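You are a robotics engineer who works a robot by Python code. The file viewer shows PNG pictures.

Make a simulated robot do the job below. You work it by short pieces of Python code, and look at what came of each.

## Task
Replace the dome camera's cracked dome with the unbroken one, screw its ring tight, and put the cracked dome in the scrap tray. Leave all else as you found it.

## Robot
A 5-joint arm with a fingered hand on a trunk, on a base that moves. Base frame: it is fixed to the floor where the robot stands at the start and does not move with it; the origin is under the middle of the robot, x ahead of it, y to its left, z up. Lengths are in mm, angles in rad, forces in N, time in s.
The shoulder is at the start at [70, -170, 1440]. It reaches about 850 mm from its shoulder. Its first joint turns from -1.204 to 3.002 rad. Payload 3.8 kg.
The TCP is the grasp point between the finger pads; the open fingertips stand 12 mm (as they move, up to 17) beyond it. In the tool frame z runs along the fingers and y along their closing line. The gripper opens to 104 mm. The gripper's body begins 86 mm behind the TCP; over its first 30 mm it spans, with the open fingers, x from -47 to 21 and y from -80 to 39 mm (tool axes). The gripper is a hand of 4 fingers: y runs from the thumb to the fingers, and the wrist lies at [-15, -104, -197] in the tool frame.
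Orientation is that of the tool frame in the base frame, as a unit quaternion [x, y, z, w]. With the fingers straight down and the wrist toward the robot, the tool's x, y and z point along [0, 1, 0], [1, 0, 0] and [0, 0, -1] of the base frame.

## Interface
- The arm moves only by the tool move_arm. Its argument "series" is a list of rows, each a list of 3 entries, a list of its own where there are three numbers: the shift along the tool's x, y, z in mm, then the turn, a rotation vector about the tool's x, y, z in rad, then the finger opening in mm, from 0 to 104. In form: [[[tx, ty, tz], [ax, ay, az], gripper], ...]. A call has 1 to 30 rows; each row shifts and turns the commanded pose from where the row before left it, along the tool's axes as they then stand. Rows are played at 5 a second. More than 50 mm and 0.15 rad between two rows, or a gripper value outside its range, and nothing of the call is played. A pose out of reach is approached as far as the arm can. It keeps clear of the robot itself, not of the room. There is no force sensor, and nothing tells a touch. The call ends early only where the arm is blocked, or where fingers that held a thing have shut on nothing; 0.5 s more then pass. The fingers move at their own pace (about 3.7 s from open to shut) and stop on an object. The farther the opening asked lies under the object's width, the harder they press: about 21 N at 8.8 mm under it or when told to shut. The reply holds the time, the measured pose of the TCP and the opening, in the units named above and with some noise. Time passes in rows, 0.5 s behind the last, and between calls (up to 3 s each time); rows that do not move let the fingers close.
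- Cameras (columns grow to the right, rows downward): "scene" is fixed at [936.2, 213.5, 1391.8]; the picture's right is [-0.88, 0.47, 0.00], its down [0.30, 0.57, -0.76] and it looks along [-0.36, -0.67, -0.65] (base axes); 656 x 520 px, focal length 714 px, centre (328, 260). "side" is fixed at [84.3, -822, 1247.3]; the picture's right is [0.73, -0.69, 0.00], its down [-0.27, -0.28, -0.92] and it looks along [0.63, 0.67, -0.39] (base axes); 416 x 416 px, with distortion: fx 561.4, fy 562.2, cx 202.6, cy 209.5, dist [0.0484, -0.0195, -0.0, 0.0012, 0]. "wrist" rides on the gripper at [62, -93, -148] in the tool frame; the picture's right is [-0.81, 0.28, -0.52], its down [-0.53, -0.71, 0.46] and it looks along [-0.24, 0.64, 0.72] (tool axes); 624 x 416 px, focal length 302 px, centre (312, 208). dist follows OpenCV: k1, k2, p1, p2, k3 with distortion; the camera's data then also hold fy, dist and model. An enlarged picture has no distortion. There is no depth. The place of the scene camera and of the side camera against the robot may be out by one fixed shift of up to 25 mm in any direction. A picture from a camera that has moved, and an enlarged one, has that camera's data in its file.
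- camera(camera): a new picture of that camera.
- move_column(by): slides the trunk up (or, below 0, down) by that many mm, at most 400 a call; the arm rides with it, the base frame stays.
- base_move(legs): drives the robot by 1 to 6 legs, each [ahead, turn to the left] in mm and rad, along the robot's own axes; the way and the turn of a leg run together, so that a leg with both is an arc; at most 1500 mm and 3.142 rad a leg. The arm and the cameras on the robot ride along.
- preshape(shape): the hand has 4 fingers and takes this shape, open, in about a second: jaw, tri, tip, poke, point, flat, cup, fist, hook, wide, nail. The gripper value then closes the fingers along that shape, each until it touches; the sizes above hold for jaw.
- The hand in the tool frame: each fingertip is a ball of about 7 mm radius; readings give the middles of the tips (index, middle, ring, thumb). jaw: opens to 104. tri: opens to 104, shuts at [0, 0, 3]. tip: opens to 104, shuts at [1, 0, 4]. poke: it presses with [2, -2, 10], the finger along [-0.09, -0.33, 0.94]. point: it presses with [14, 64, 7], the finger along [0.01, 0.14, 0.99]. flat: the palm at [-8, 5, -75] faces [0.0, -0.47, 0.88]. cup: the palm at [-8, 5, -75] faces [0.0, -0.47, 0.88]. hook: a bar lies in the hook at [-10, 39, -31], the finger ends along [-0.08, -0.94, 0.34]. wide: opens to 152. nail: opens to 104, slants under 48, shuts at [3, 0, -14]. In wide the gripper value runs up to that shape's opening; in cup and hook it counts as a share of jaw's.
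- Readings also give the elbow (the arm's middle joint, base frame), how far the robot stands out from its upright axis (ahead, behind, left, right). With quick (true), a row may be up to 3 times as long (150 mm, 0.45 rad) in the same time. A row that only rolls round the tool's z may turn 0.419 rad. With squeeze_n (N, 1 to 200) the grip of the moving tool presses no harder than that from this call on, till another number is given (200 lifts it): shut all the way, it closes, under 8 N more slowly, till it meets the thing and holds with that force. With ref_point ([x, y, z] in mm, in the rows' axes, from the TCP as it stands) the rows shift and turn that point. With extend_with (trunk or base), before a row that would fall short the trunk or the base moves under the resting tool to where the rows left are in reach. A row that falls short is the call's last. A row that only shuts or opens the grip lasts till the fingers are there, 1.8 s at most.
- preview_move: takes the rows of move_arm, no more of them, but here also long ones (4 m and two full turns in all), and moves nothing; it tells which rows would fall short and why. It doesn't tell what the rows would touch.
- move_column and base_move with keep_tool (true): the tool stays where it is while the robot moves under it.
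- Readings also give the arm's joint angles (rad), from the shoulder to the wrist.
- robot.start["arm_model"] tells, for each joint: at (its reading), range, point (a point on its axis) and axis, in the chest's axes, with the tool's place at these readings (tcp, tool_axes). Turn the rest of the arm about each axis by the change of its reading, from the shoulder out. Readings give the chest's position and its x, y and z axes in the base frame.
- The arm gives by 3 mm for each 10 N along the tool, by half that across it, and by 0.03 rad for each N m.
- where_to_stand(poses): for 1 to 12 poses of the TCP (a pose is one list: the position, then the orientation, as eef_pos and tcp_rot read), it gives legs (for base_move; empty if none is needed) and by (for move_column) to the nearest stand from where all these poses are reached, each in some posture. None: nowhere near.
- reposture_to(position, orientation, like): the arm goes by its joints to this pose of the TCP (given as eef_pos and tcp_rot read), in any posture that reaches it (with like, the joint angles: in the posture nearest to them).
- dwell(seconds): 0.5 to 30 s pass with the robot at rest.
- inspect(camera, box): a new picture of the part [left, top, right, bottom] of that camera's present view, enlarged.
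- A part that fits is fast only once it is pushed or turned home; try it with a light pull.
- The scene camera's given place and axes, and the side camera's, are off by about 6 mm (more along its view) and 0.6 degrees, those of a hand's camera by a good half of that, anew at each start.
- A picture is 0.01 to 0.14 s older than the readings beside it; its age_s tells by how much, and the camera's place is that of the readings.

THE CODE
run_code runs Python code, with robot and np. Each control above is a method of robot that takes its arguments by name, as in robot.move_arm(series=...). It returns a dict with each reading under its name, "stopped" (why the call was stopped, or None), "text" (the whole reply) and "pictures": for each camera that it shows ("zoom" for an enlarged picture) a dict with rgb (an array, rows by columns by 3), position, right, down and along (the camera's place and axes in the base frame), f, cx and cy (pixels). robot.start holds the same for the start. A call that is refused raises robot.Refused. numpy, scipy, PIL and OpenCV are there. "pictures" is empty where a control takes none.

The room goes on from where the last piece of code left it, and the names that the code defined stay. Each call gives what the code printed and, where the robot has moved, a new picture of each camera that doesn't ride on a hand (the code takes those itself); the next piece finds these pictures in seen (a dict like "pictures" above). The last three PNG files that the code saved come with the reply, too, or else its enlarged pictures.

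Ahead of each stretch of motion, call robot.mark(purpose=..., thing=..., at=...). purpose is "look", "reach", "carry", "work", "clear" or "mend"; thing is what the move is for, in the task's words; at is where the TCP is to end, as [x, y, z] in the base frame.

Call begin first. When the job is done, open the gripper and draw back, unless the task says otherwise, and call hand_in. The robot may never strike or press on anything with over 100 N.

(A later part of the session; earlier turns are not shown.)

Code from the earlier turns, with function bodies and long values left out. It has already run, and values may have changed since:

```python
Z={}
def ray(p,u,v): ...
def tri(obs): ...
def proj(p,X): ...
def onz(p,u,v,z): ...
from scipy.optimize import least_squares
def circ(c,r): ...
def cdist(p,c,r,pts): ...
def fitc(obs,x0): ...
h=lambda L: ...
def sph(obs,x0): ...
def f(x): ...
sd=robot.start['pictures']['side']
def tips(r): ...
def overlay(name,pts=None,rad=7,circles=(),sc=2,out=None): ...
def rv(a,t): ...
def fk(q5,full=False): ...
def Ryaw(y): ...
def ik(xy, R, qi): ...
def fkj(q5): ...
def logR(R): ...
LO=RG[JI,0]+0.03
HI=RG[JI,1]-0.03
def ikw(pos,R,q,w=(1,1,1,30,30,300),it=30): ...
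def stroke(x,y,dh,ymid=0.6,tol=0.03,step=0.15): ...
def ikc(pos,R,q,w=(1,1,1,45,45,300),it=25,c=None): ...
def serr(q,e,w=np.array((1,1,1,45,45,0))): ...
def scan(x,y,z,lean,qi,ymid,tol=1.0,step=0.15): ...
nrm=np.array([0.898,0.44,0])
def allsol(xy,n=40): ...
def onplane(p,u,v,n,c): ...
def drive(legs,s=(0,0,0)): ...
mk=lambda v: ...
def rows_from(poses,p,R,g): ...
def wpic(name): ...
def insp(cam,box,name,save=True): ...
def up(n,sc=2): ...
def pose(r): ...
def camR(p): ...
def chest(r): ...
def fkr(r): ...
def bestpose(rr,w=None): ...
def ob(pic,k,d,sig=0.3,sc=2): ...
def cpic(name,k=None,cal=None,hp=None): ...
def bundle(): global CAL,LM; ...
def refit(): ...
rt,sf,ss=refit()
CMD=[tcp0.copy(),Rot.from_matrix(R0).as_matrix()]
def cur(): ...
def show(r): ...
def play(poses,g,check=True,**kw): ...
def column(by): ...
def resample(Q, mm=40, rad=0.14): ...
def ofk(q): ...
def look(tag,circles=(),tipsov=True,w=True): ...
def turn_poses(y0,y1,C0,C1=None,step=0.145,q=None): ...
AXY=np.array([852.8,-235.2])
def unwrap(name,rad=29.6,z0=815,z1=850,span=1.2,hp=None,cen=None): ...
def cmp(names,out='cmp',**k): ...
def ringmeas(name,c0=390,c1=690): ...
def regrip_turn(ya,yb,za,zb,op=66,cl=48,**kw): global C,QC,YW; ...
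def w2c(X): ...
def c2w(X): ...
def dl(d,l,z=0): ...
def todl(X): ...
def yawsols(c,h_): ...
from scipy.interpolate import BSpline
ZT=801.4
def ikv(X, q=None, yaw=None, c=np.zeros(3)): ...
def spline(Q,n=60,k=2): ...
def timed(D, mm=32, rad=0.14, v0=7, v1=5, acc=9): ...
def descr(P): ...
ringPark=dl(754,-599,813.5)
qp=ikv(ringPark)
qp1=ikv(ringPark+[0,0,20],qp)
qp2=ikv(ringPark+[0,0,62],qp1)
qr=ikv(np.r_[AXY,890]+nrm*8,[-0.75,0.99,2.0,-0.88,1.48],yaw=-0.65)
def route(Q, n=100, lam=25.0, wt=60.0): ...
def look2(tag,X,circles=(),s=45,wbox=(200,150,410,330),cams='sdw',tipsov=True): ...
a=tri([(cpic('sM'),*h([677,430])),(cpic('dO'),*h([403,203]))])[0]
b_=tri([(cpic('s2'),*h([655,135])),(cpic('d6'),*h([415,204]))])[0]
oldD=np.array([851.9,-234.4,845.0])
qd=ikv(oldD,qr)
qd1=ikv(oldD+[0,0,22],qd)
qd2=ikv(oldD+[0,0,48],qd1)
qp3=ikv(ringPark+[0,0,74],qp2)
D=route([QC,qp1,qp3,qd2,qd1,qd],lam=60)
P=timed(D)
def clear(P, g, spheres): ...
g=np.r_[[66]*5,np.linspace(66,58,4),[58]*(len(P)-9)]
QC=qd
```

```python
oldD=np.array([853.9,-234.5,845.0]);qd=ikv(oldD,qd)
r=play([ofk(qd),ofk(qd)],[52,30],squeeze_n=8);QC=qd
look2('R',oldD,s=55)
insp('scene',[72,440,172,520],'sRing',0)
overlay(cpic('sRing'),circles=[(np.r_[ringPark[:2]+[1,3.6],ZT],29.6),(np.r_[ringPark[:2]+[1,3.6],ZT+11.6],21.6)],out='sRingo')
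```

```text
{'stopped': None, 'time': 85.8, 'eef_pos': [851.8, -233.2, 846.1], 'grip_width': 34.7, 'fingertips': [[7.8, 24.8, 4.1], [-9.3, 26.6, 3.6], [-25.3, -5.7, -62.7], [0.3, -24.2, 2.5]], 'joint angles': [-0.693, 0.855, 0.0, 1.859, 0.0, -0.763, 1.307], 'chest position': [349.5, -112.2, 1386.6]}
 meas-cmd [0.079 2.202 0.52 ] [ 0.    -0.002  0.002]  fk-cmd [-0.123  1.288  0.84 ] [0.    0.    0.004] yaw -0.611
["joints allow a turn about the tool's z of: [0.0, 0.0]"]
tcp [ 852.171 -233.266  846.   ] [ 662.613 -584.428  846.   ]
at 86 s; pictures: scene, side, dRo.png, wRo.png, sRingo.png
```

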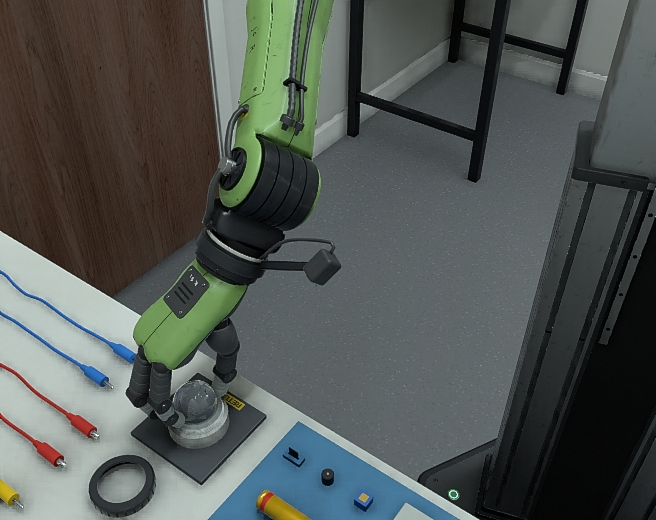

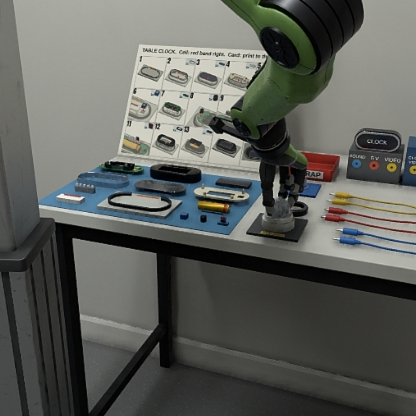

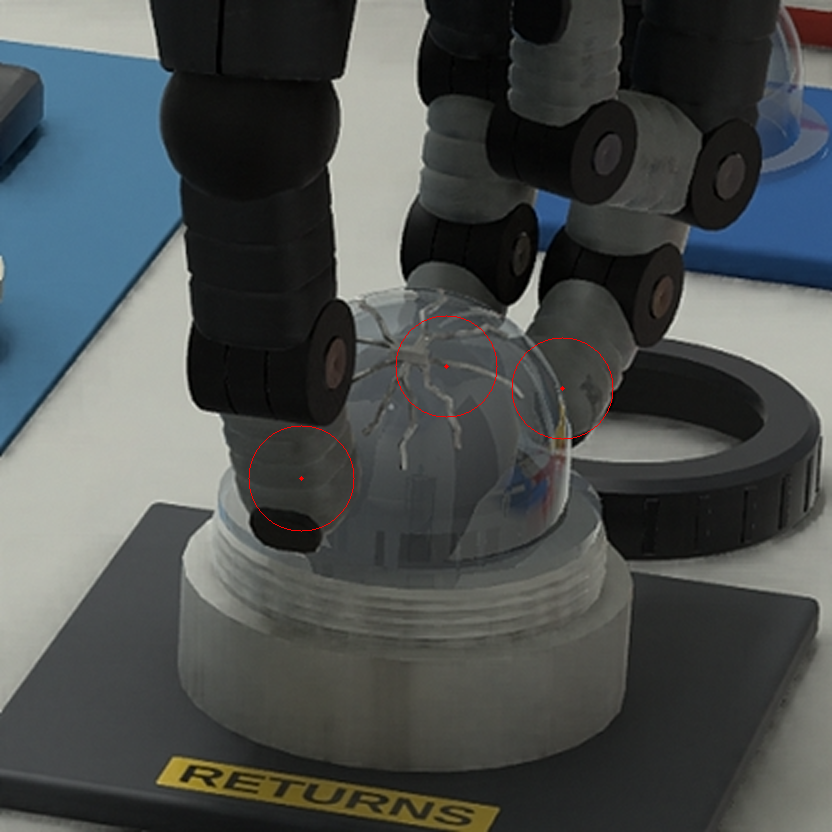

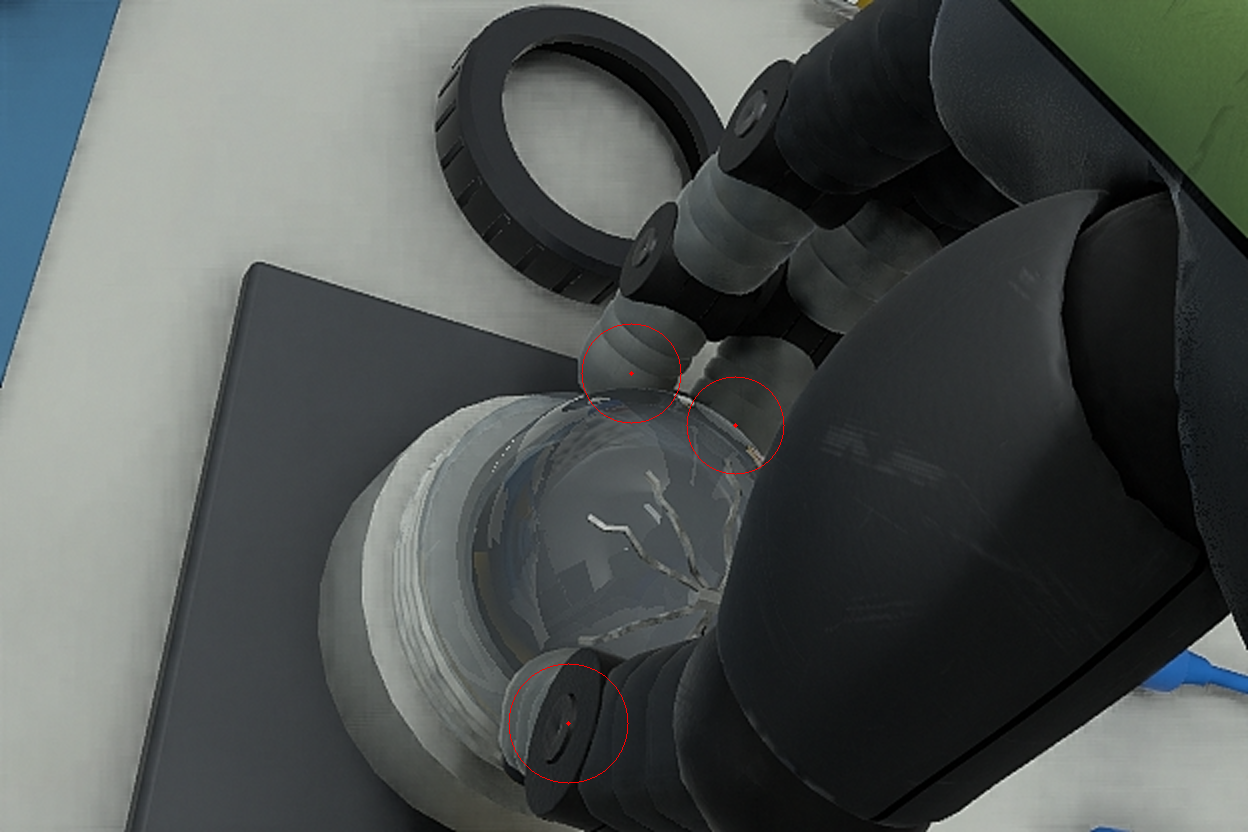

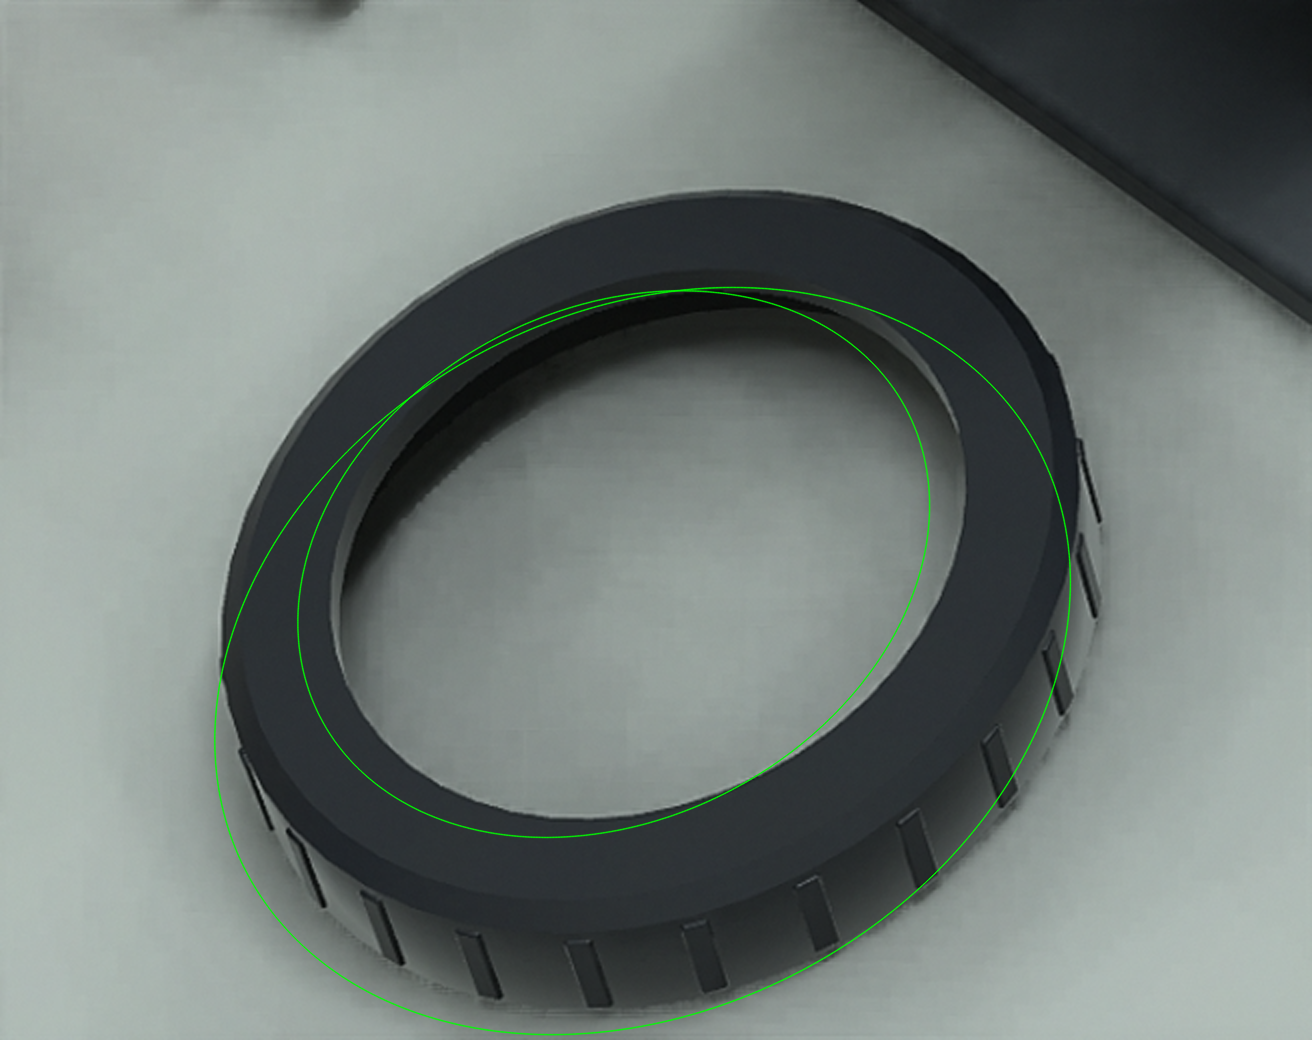

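```python
pin=h([(345,690),(390,758),(470,803),(590,819),(720,792),(840,722),(925,625),(964,510),(958,430),(330,610),(345,520)])
s=least_squares(lambda x:cdist(cpic('sRing'),[x[0],x[1],ZT+11.6],x[2],pin),[940,-204,21.6]);print(s.x,todl(np.r_[s.x[:2],0]),np.abs(s.fun).max());ringXY=s.x[:2]
domePark=dl(793,-541,817.2)
qd1=ikv(oldD+[0,0,18],qd);qd1b=ikv(oldD+[0,0,34],qd1);qd2=ikv(oldD+[0,0,52],qd1b)
qk=ikv(domePark);qk1=ikv(domePark+[0,0,22],qk);qk2=ikv(domePark+[0,0,72],qk1)
D=route([QC,qd1,qd1b,qd2,qk2,qk1,qk],lam=60);P=timed(D,v0=5);descr(P)
robot.mark(purpose='carry',thing="the cracked dome",at=[float(v) for v in domePark])
r=play(P,30);QC=qk
look2('S',domePark,s=70,cams='dw',circles=[(np.r_[domePark[:2],ZT],25.3)])
insp('scene',[143,362,253,449],'sOpen',0);up('sOpen')
```

```text
[ 939.219 -202.844   21.813] [ 754.167 -595.41     0.   ] 2.0833688254803944
[ 663.6 -586.3  853.9] yaw -0.63 tilt 0.001
[ 663.6 -586.3  870.8] yaw -0.62 tilt 0.002
[ 667.  -585.2  891.5] yaw -0.64 tilt 0.007
[ 695.2 -575.8  894.6] yaw -0.75 tilt 0.06
[ 723.9 -565.9  893.2] yaw -0.85 tilt 0.078
[ 752.2 -555.9  890.2] yaw -0.93 tilt 0.062
[ 776.9 -547.   883.6] yaw -0.97 tilt 0.027
[ 792.5 -541.2  868.8] yaw -0.95 tilt 0.001
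[ 793.1 -541.   849.8] yaw -0.89 tilt 0.002
[ 793.1 -541.   834.9] yaw -0.85 tilt 0.001
[ 793. -541.  824.] yaw -0.82 tilt 0.0
[ 793.  -541.   817.2] yaw -0.8 tilt 0.0
{'stopped': None, 'time': 88.6, 'eef_pos': [950.4, -135.5, 817.8], 'grip_width': 34.5, 'fingertips': [[7.8, 24.8, 4.1], [-9.3, 25.6, 4.3], [-24.3, -5.0, -65.4], [0.3, -24.2, 2.5]], 'joint angles': [-0.126, 0.529, 0.0, 1.504, 0.0, -0.969, 0.984], 'chest position': [349.7, -112.2, 1386.5]}
 meas-cmd [1.773 0.695 0.227] [ 0.002  0.004 -0.002]  fk-cmd [-1.046 -0.023 -0.071] [-0.     0.005 -0.003] yaw -0.806
["joints allow a turn about the tool's z of: [0.0, 0.0]"]
tcp [ 949.312 -136.427  817.243] [ 792.454 -540.209  817.243]
at 89 s; pictures: scene, side, dSo.png, wSo.png, sOpenx.png
```

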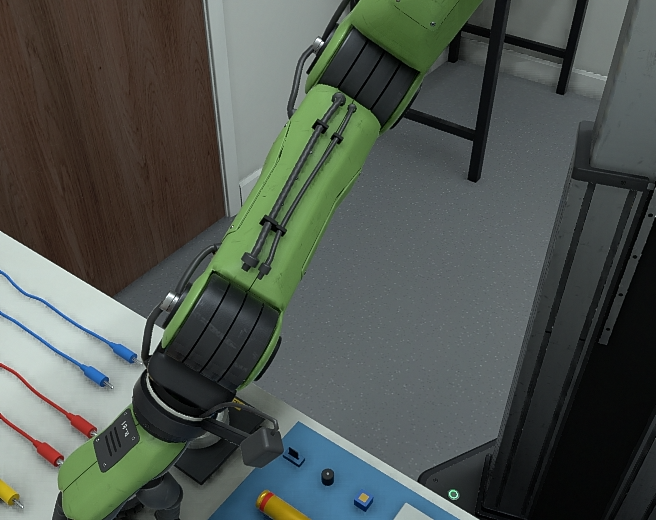

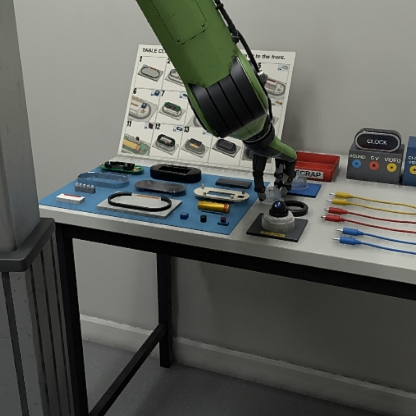

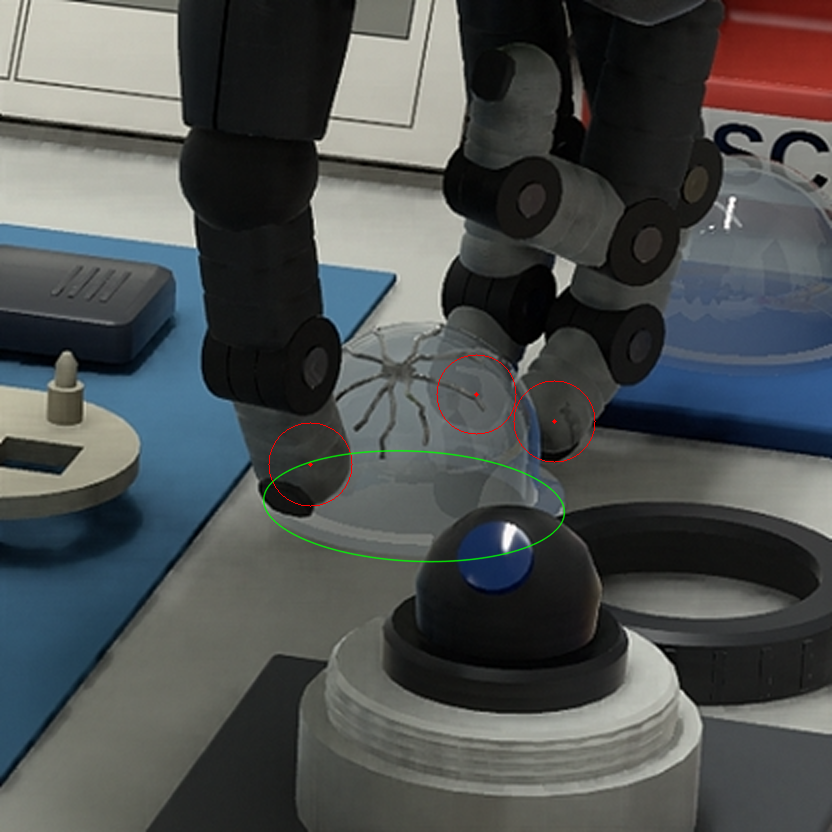

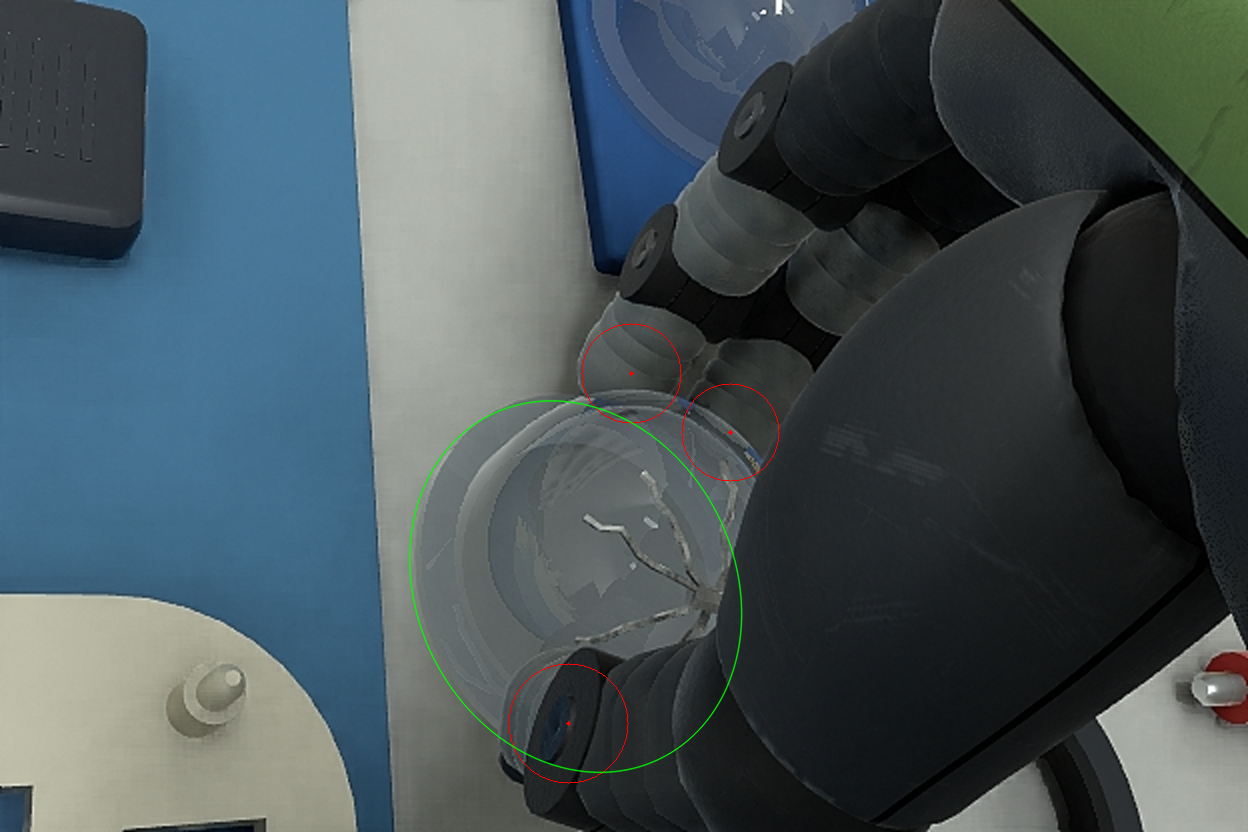

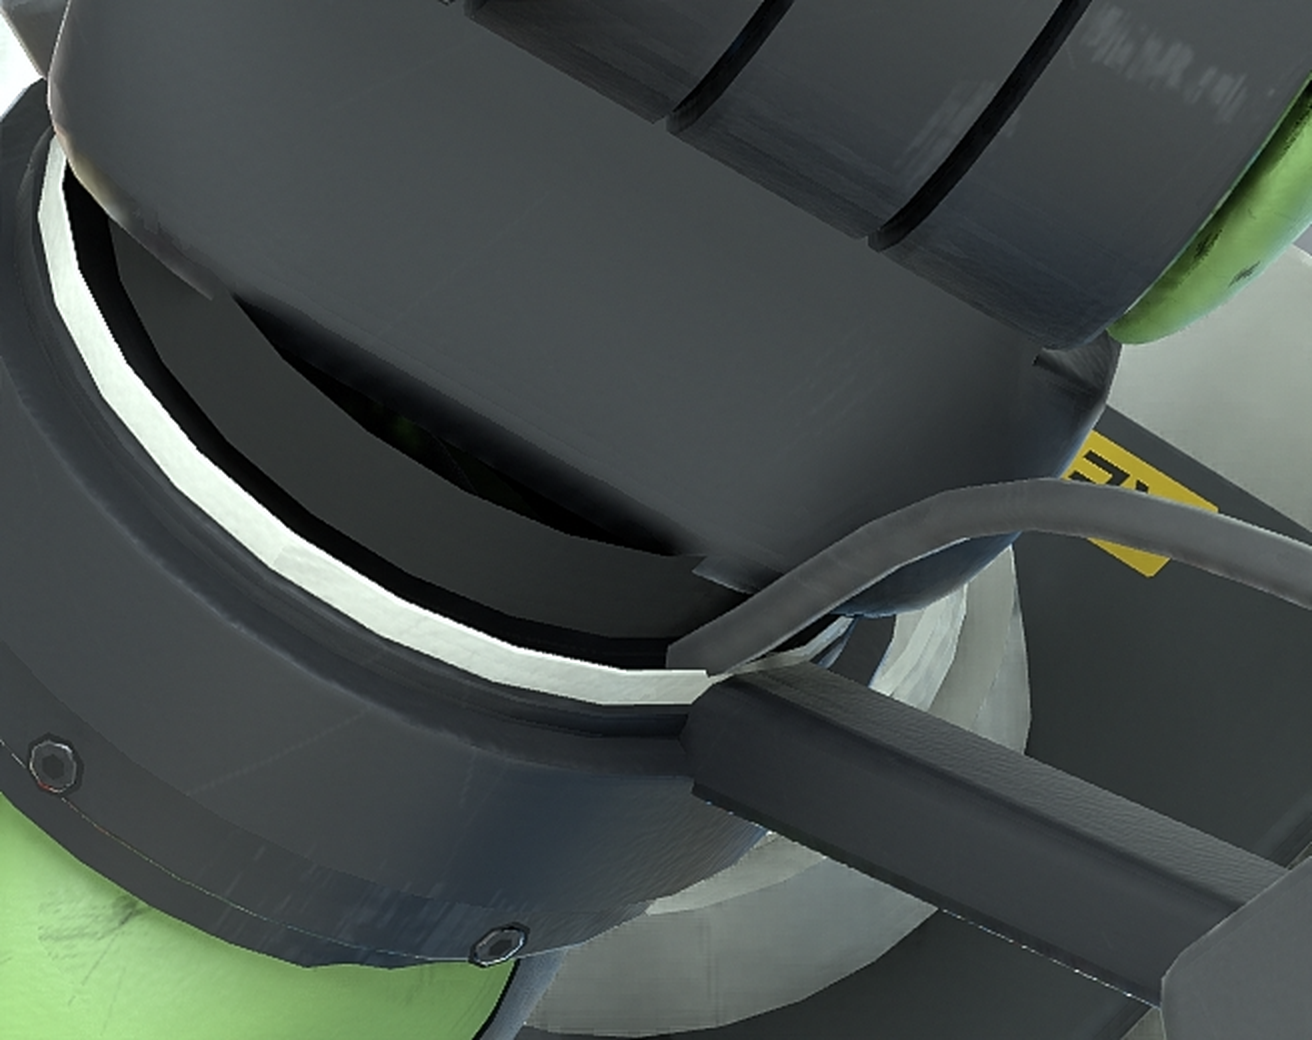

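```python
hp=Z['wS']['hp'];insp('wrist',[255,85,390,200],'wSp',0)
overlay(cpic('wSp',hp=hp),[ss[:3]],rad=20.6,circles=[(sf[:3],25.3)],out='wSpo')
print([ (proj(cpic('wSp',hp=hp),LM[n])*2).round() for n in ('padFL','padFR','sTL')])
wpic('wS2');
```

```text
[array([485., 886.]), array([1047.,  970.]), array([482., -19.])]
at 89 s; pictures: wSpo.png, wS2.png
```

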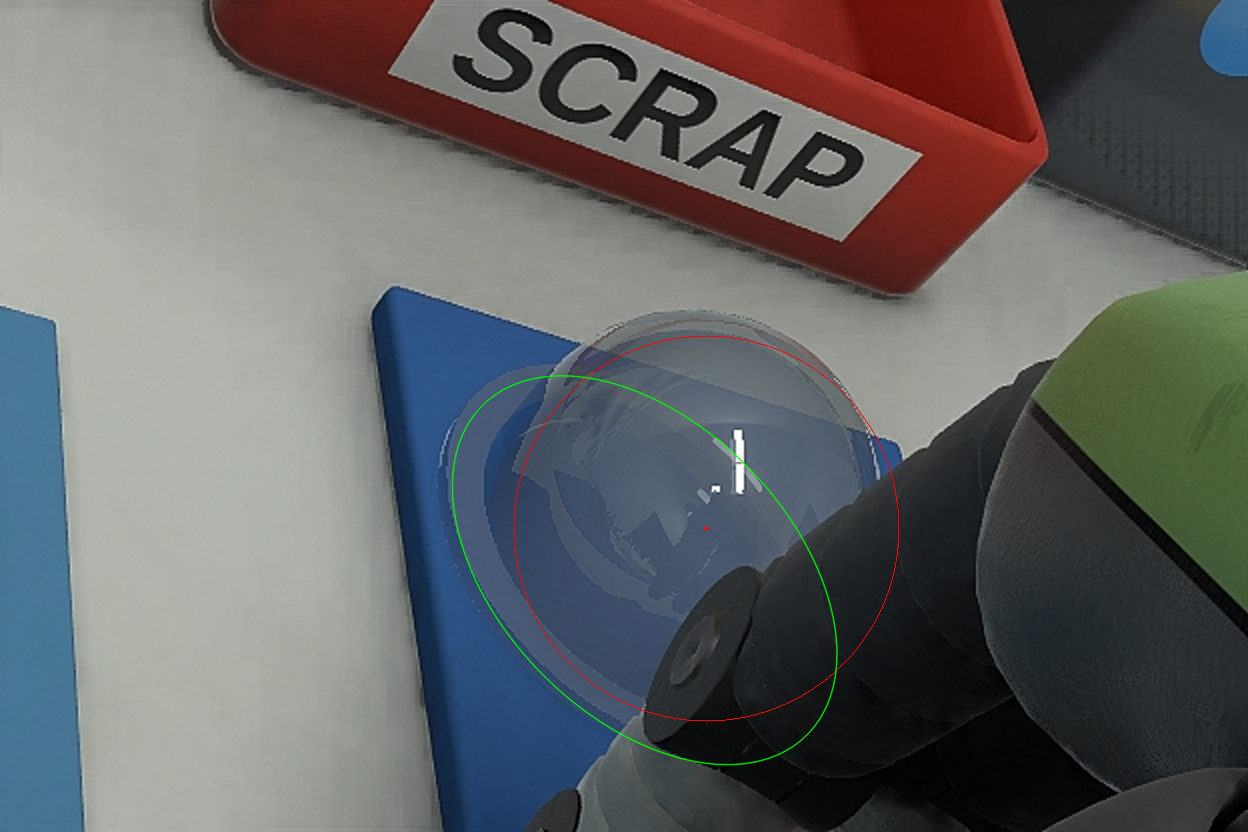

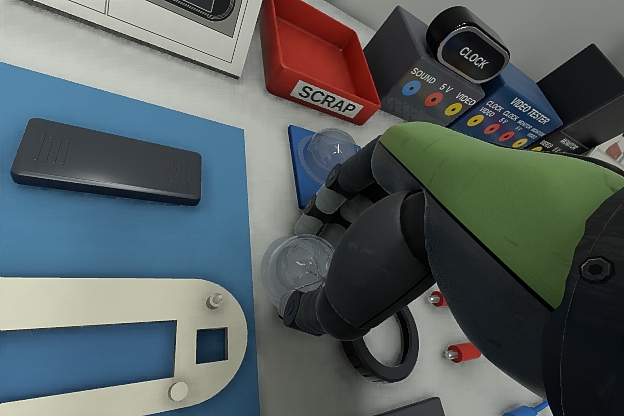

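```python
pts=h([(550,365),(500,372),(460,405),(446,470),(465,555),(520,640),(580,700),(625,728)])
s=least_squares(lambda x:cdist(cpic('wSp',hp=hp),[x[0],x[1],808.8],25.3,pts),[1045,-130]);print(s.x,np.abs(s.fun).max(),sf)
newD=np.r_[(s.x+sf[:2])/2+[0.5,-0.4],822.6];print(newD)
qn=ikv(newD);qn1=ikv(newD+[0,0,20],qn);qn2=ikv(newD+[0,0,46],qn1);qk3=ikv(domePark+[0,0,50],qk1)
D=route([QC,qk1,qk3,qn2,qn1,qn],lam=60);P=timed(D);descr(P)
g=np.r_[[50]*2,[56]*(len(P)-2)]
cl=clear(P,g,[(np.r_[domePark[:2],812.8],20.6),(np.r_[newD[:2],818.3],20.6)]);print(np.array(cl));assert min(cl)>3.5
robot.mark(purpose='clear',thing="the cracked dome",at=[float(v) for v in domePark])
r=play([tuple(CMD)],50)
robot.mark(purpose='reach',thing="the unbroken dome",at=[float(v) for v in newD])
r=play(P,g);QC=qn
hp=look2('T',newD,s=60,cams='dw')
overlay(cpic('wT',hp=hp),[hp[0]+[0,0,-4]],rad=20.6,circles=[(np.r_[hp[0][:2],808.8],25.3)],out='wTo')
overlay(cpic('dT',hp=hp),[hp[0]+[0,0,-4]],rad=20.6,circles=[(np.r_[hp[0][:2],808.8],25.3)],out='dTo')
```

```text
[1046.799 -128.712] 1.5032129051175096 [1045.395 -129.994  808.991   25.239]
[1046.597 -129.753  822.6  ]
[ 793.  -541.   827.3] yaw -0.83 tilt 0.001
[ 793.  -541.   844.9] yaw -0.88 tilt 0.001
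[ 803.9 -545.3  863.5] yaw -0.95 tilt 0.003
[ 830.  -555.8  867.3] yaw -0.99 tilt 0.008
[ 853.3 -565.1  867.3] yaw -1.02 tilt 0.007
[ 872.9 -573.   864.6] yaw -1.03 tilt 0.003
[ 882.8 -577.   853.1] yaw -1.02 tilt 0.001
[ 882.8 -577.   839.2] yaw -0.98 tilt 0.001
[ 882.8 -577.   829. ] yaw -0.96 tilt 0.0
[ 882.8 -577.   822.6] yaw -0.95 tilt 0.0
[ 6.3 15.4 25.1 20.7 17.  21.4 19.4 11.6  8.2  7.4]
{'stopped': None, 'time': 90.1, 'eef_pos': [950.4, -135.7, 818.2], 'grip_width': 49.6, 'fingertips': [[9.4, 32.0, 4.2], [-9.1, 32.4, 4.8], [-25.5, -7.3, -56.7], [0.3, -33.7, 2.9]], 'joint angles': [-0.126, 0.529, 0.0, 1.506, 0.0, -0.969, 0.986], 'chest position': [349.7, -112.2, 1386.5]}
 meas-cmd [1.636 0.578 0.605] [ 0.002  0.002 -0.004]  fk-cmd [-0.416  0.4    0.55 ] [ 0.001  0.003 -0.004] yaw -0.807
["joints allow a turn about the tool's z of: [0.0, 0.0]"]
{'stopped': None, 'time': 92.5, 'eef_pos': [1044.6, -129.4, 822.0], 'grip_width': 55.2, 'fingertips': [[9.3, 35.1, 4.2], [-8.3, 35.0, 4.0], [-25.1, -6.5, -55.6], [0.3, -36.5, 2.4]], 'joint angles': [0.211, 0.517, 0.0, 1.091, 0.0, -0.918, 0.934], 'chest position': [349.9, -112.2, 1386.5]}
 meas-cmd [-0.655  1.611 -0.897] [0.002 0.004 0.001]  fk-cmd [-0.05   0.609 -0.363] [0.001 0.006 0.   ] yaw -0.946
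["joints allow a turn about the tool's z of: [0.0, 0.0]"]
tcp [1045.179 -129.429  821.997] [ 881.622 -576.106  821.997]
at 92 s; pictures: scene, side, wTo.png, dTo.png
```

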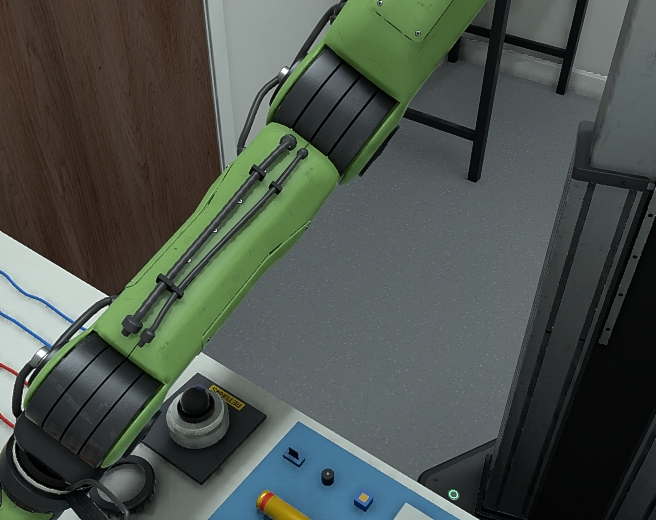

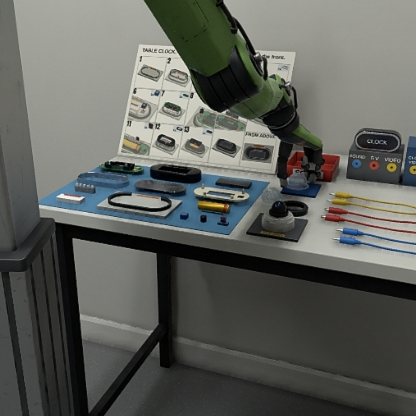

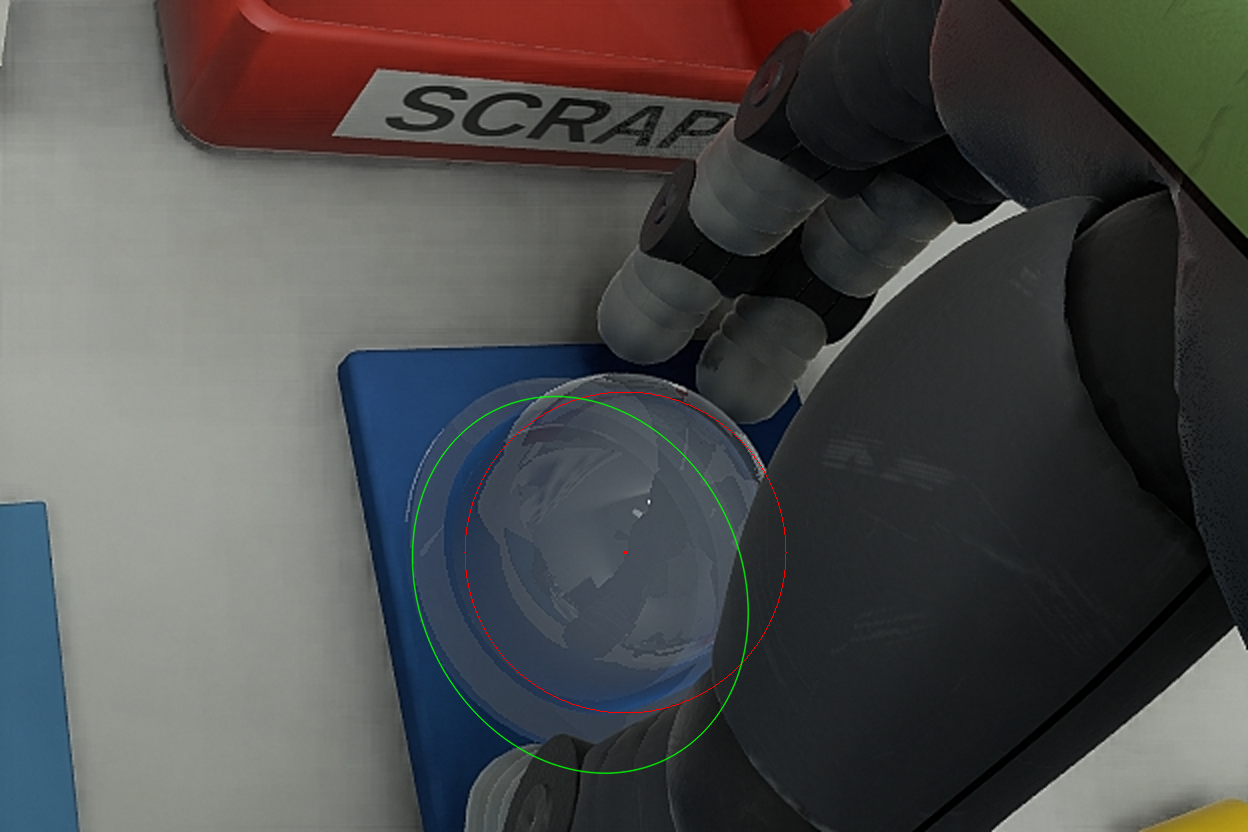

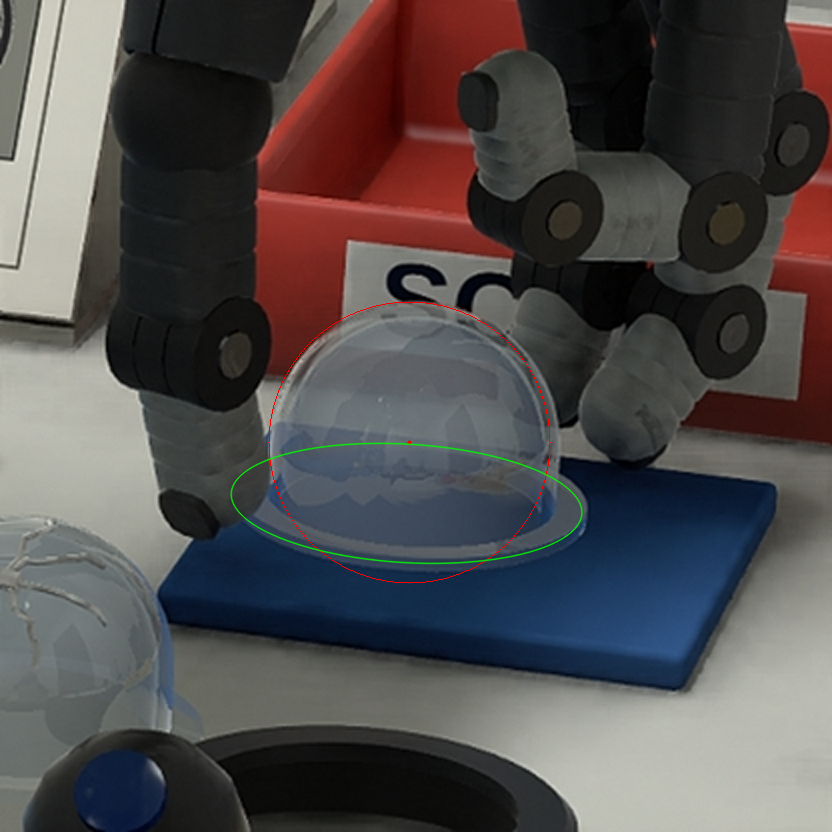

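```python
newD=newD+2.0*hp[1][:,1]*[1,1,0];qn=ikv(newD,qn)
r=play([ofk(qn),ofk(qn)],[50,30],squeeze_n=8);QC=qn
assert 32<r['grip_width']<40
seat=np.array([854.7,-235.9,845.2])
qn1=ikv(newD+[0,0,24],qn);qn2=ikv(newD+[0,0,62],qn1)
qs0=ikv(seat+[0,0,17],qd1);qs1=ikv(seat+[0,0,34],qs0);qs2=ikv(seat+[0,0,52],qs1)
D=route([QC,qn1,qn2,qs2,qs1,qs0],lam=60);P=timed(D,v0=5);descr(P)
robot.mark(purpose='carry',thing="the unbroken dome",at=[852.8,-235.2,845.2])
r=play(P,30);QC=qs0
hp=look2('U',seat+[0,0,5],s=45)
for c in 'sdw':overlay(cpic(c+'U',hp=hp),circles=[(np.r_[AXY,hp[0][2]-13.5],25.3)],out=c+'Uo')
```

```text
{'stopped': None, 'time': 94.1, 'eef_pos': [1047.1, -129.4, 821.9], 'grip_width': 37.3, 'fingertips': [[9.3, 24.8, 4.3], [-8.6, 25.0, 3.5], [-25.3, -6.6, -59.9], [0.1, -23.8, 3.3]], 'joint angles': [0.22, 0.517, 0.0, 1.077, 0.0, -0.913, 0.93], 'chest position': [349.7, -112.2, 1386.5]}
 meas-cmd [ 0.07   1.407 -1.079] [0.002 0.004 0.002]  fk-cmd [ 0.281  0.424 -0.499] [0.001 0.007 0.002] yaw -0.947
["joints allow a turn about the tool's z of: [0.0, 0.0]"]
[ 884.4 -578.2  831.4] yaw -0.97 tilt 0.001
[ 884.4 -578.2  848. ] yaw -1.01 tilt 0.001
[ 881.3 -578.5  871.5] yaw -1.06 tilt 0.003
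[ 853.5 -580.2  881.2] yaw -1.05 tilt 0.042
[ 823.9 -581.8  885.3] yaw -1.01 tilt 0.081
[ 794.1 -583.3  888.1] yaw -0.95 tilt 0.108
[ 764.2 -584.7  890.4] yaw -0.88 tilt 0.118
[ 734.7 -585.8  892.3] yaw -0.81 tilt 0.108
[ 708.3 -586.7  893.4] yaw -0.74 tilt 0.08
[ 685.8 -587.4  893.3] yaw -0.69 tilt 0.044
[ 667.5 -587.8  891. ] yaw -0.64 tilt 0.007
[ 663.7 -587.9  879.5] yaw -0.62 tilt 0.002
[ 663.7 -587.9  868.9] yaw -0.64 tilt 0.002
[ 663.7 -587.9  862.2] yaw -0.66 tilt 0.0
{'stopped': None, 'time': 97.3, 'eef_pos': [853.6, -236.5, 863.1], 'grip_width': 36.7, 'fingertips': [[9.6, 25.0, 3.0], [-8.7, 24.9, 4.3], [-25.4, -4.3, -65.9], [0.1, -23.8, 3.3]], 'joint angles': [-0.728, 0.92, 0.0, 1.916, 0.0, -0.826, 1.417], 'chest position': [349.7, -112.1, 1386.6]}
 meas-cmd [-0.647  0.176  0.375] [-0.    -0.     0.001]  fk-cmd [-0.7   -0.672 -0.009] [ 0.001 -0.     0.002] yaw -0.66
["joints allow a turn about the tool's z of: [0.175, -0.175]"]
tcp [ 854.091 -236.282  862.431] [ 663.01  -587.981  862.431]
at 97 s; pictures: scene, side, sUo.png, dUo.png, wUo.png
```

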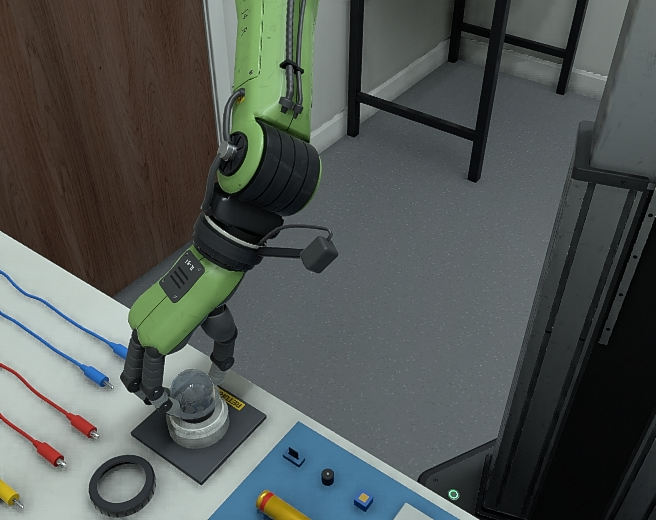

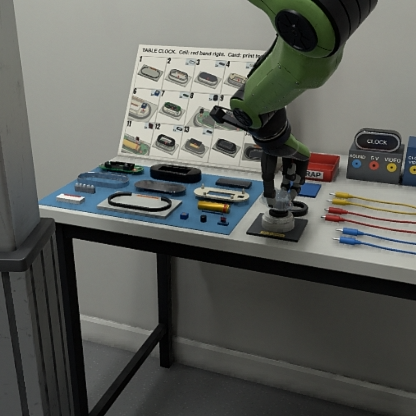

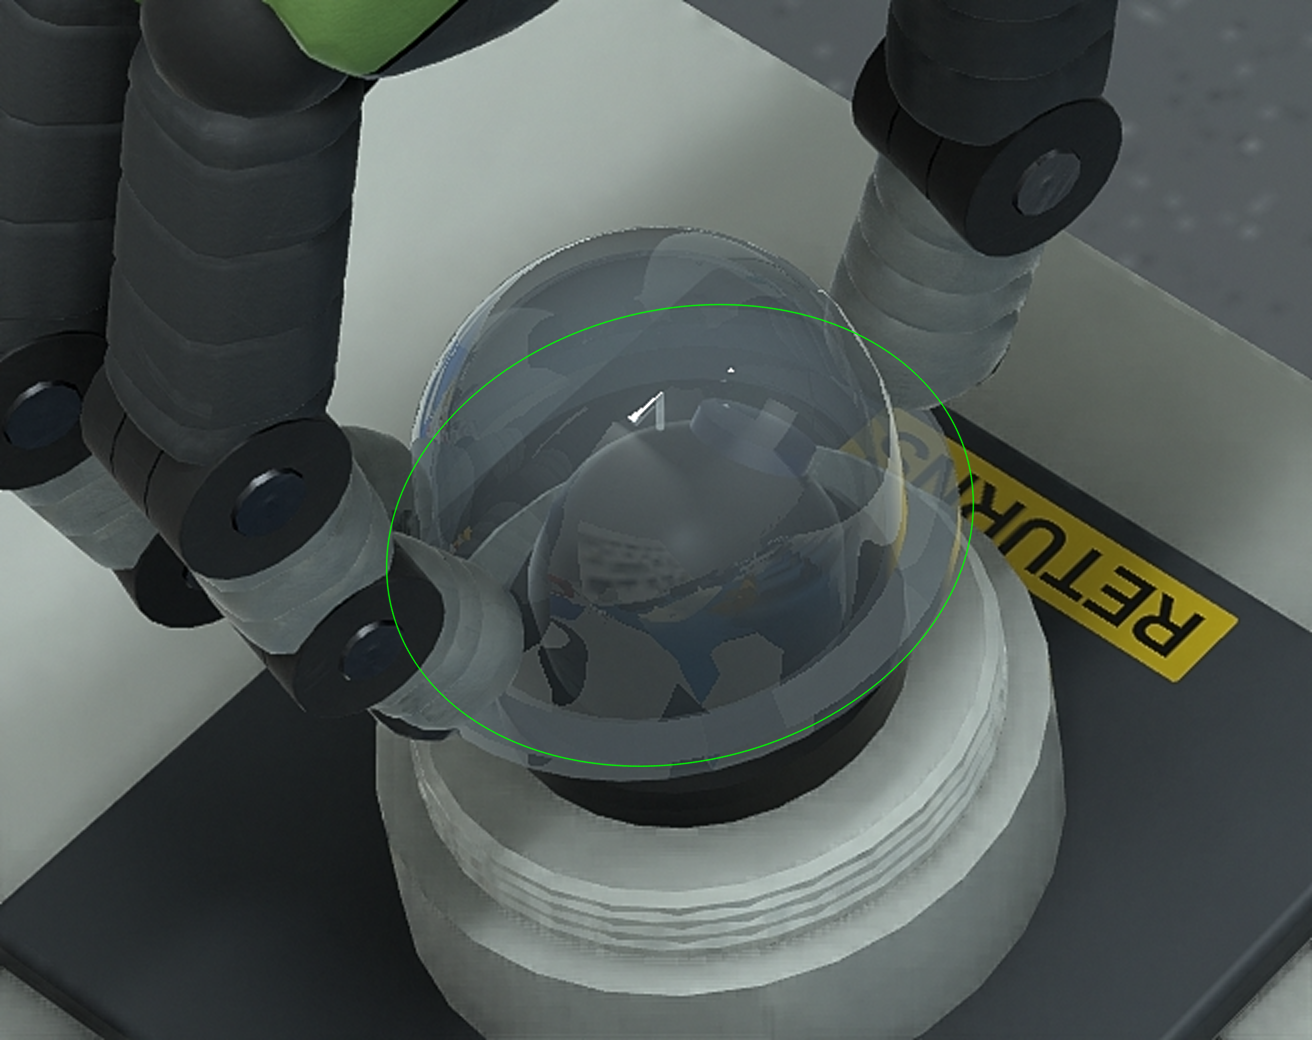

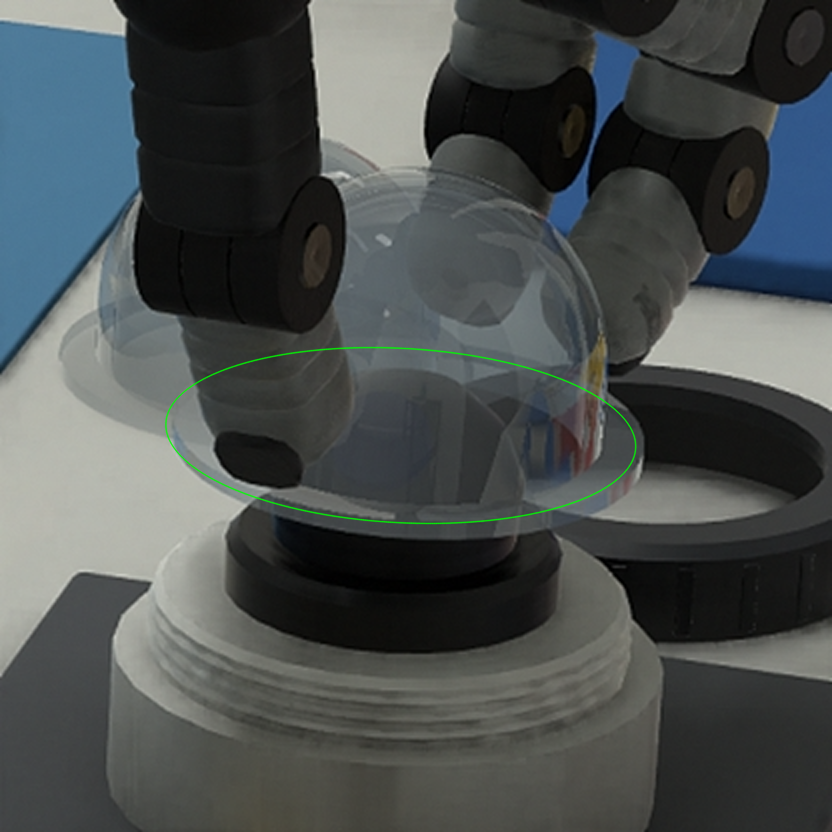

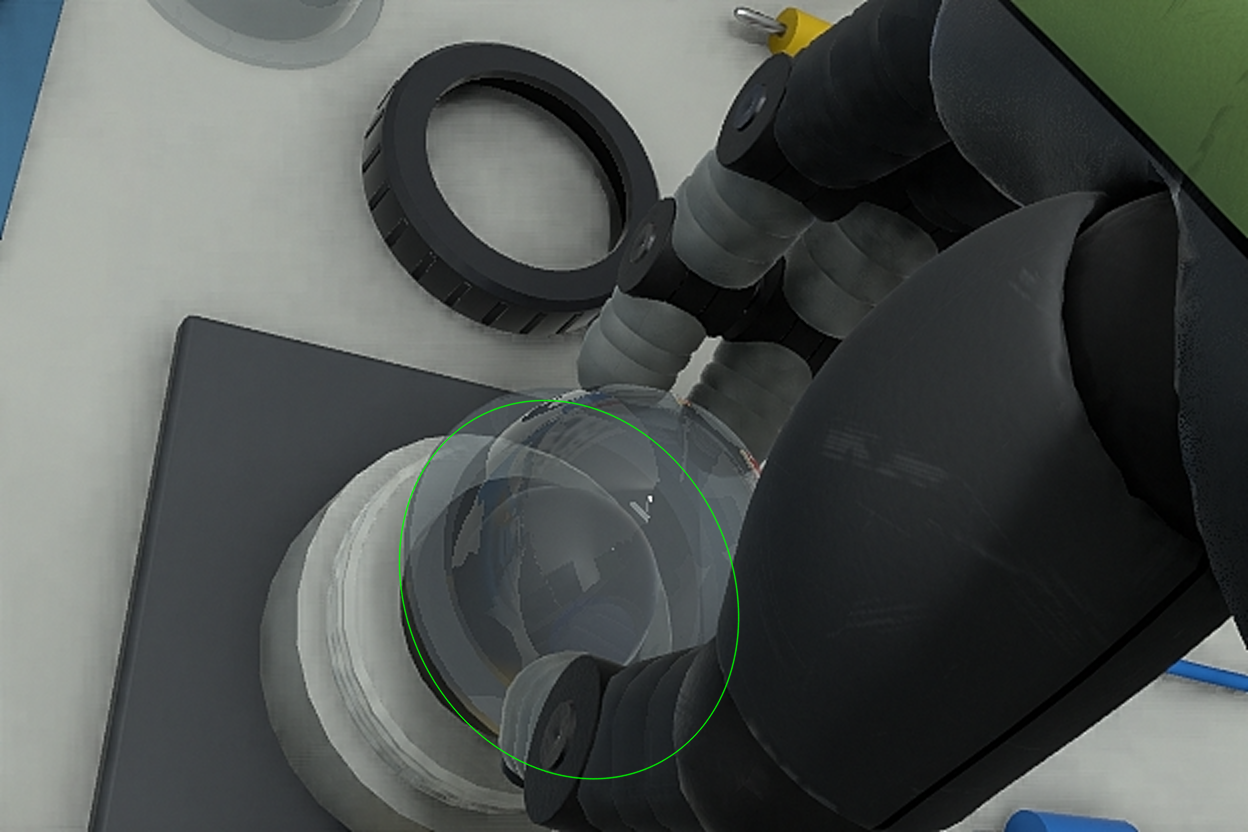

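```python
sU=cpic('sU');dU=cpic('dU')
d=sph([(sU,h([(412,450),(430,385),(470,318),(540,258),(600,232),(660,226),(740,240),(800,272),(860,340),(893,420)])),(dU,h([(345,179),(410,166),(480,176),(540,210),(580,262),(602,320)]))],[853,-236,858,20.6]);print(d)
print('neck top',fitc([(sU,h([(430,785),(500,850),(580,882),(680,890),(780,872),(870,830),(950,760),(995,680)])),(dU,h([(156,575),(190,622),(260,660),(350,681),(440,683),(540,668),(600,640),(628,600)]))],[852,-235,830,25.5]))
print('collar foot',fitc([(sU,h([(530,772),(590,812),(680,828),(770,812),(850,765),(900,695)])),(dU,h([(226,590),(260,622),(330,646),(410,653),(490,643),(545,617)]))],[852,-235,830,18]))
```

```text
(array([ 854.032, -235.487,  857.818,   20.5  ]), np.float64(0.10152195602488555))
neck top (array([ 852.536, -235.692,  831.093,   25.852]), np.float64(1.5235687346374507))
collar foot (array([ 852.857, -234.934,  830.705,   18.056]), np.float64(0.3947798803506765))
at 97 s; pictures: none, as the robot has not moved
```

```python
X0=c2w(CMD[0]);X1=X0+[-0.9,0.1,-16.9]
def line(X0,X1,fr,lat=None,yaw=None):
    q=QC.copy();P=[];R=fk(q)[1];y=np.arctan2(R[1,1],R[0,1]) if yaw is None else yaw
    for i,f in enumerate(fr):
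        X=X0+(X1-X0)*np.array([f if lat is None else lat[i]]*2+[f])
        q,e=ikc(w2c(X),Ryaw(y),q,w=(1,1,1,150,150,10),c=np.zeros(3));P.append(ofk(q));print(X,e)
    return P,q
P,q=line(X0,X1,[0.25,0.5,0.7,0.87,1],[0.6,1,1,1,1])
r=play(P,30);QC=q
hp=look2('V',seat+[0,0,-5],s=45)
for c in 'sd':overlay(cpic(c+'V',hp=hp),[np.r_[AXY,841.4]],rad=20.6,circles=[(np.r_[AXY,832.3],25.3)],out=c+'Vo')
```

```text
[ 854.16  -235.84   857.975] [-0.029  0.011 -0.004 -0.001 -0.001 -0.012]
[ 853.8  -235.8   853.75] [-0.044  0.018 -0.006 -0.001 -0.001 -0.023]
[ 853.8  -235.8   850.37] [-0.047  0.02  -0.006 -0.001 -0.001 -0.029]
[ 853.8   -235.8    847.497] [-0.048  0.022 -0.006 -0.001 -0.001 -0.033]
[ 853.8 -235.8  845.3] [-0.049  0.023 -0.006 -0.001 -0.001 -0.037]
{'stopped': None, 'time': 99.1, 'eef_pos': [853.5, -236.2, 845.7], 'grip_width': 36.7, 'fingertips': [[9.6, 25.0, 3.0], [-8.7, 24.9, 4.3], [-25.6, -3.5, -66.1], [0.1, -23.8, 3.3]], 'joint angles': [-0.693, 0.857, 0.0, 1.854, 0.0, -0.764, 1.319], 'chest position': [349.4, -112.2, 1386.6]}
 meas-cmd [ 0.217 -0.277 -0.232] [ 0.001 -0.003  0.005]  fk-cmd [ 0.162 -0.069 -0.05 ] [ 0.    -0.001  0.002] yaw -0.623
["joints allow a turn about the tool's z of: [0.0, 0.0]"]
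tcp [ 853.38  -235.579  845.342] [ 662.68  -587.037  845.342]
at 99 s; pictures: scene, side, wVo.png, sVo.png, dVo.png
```

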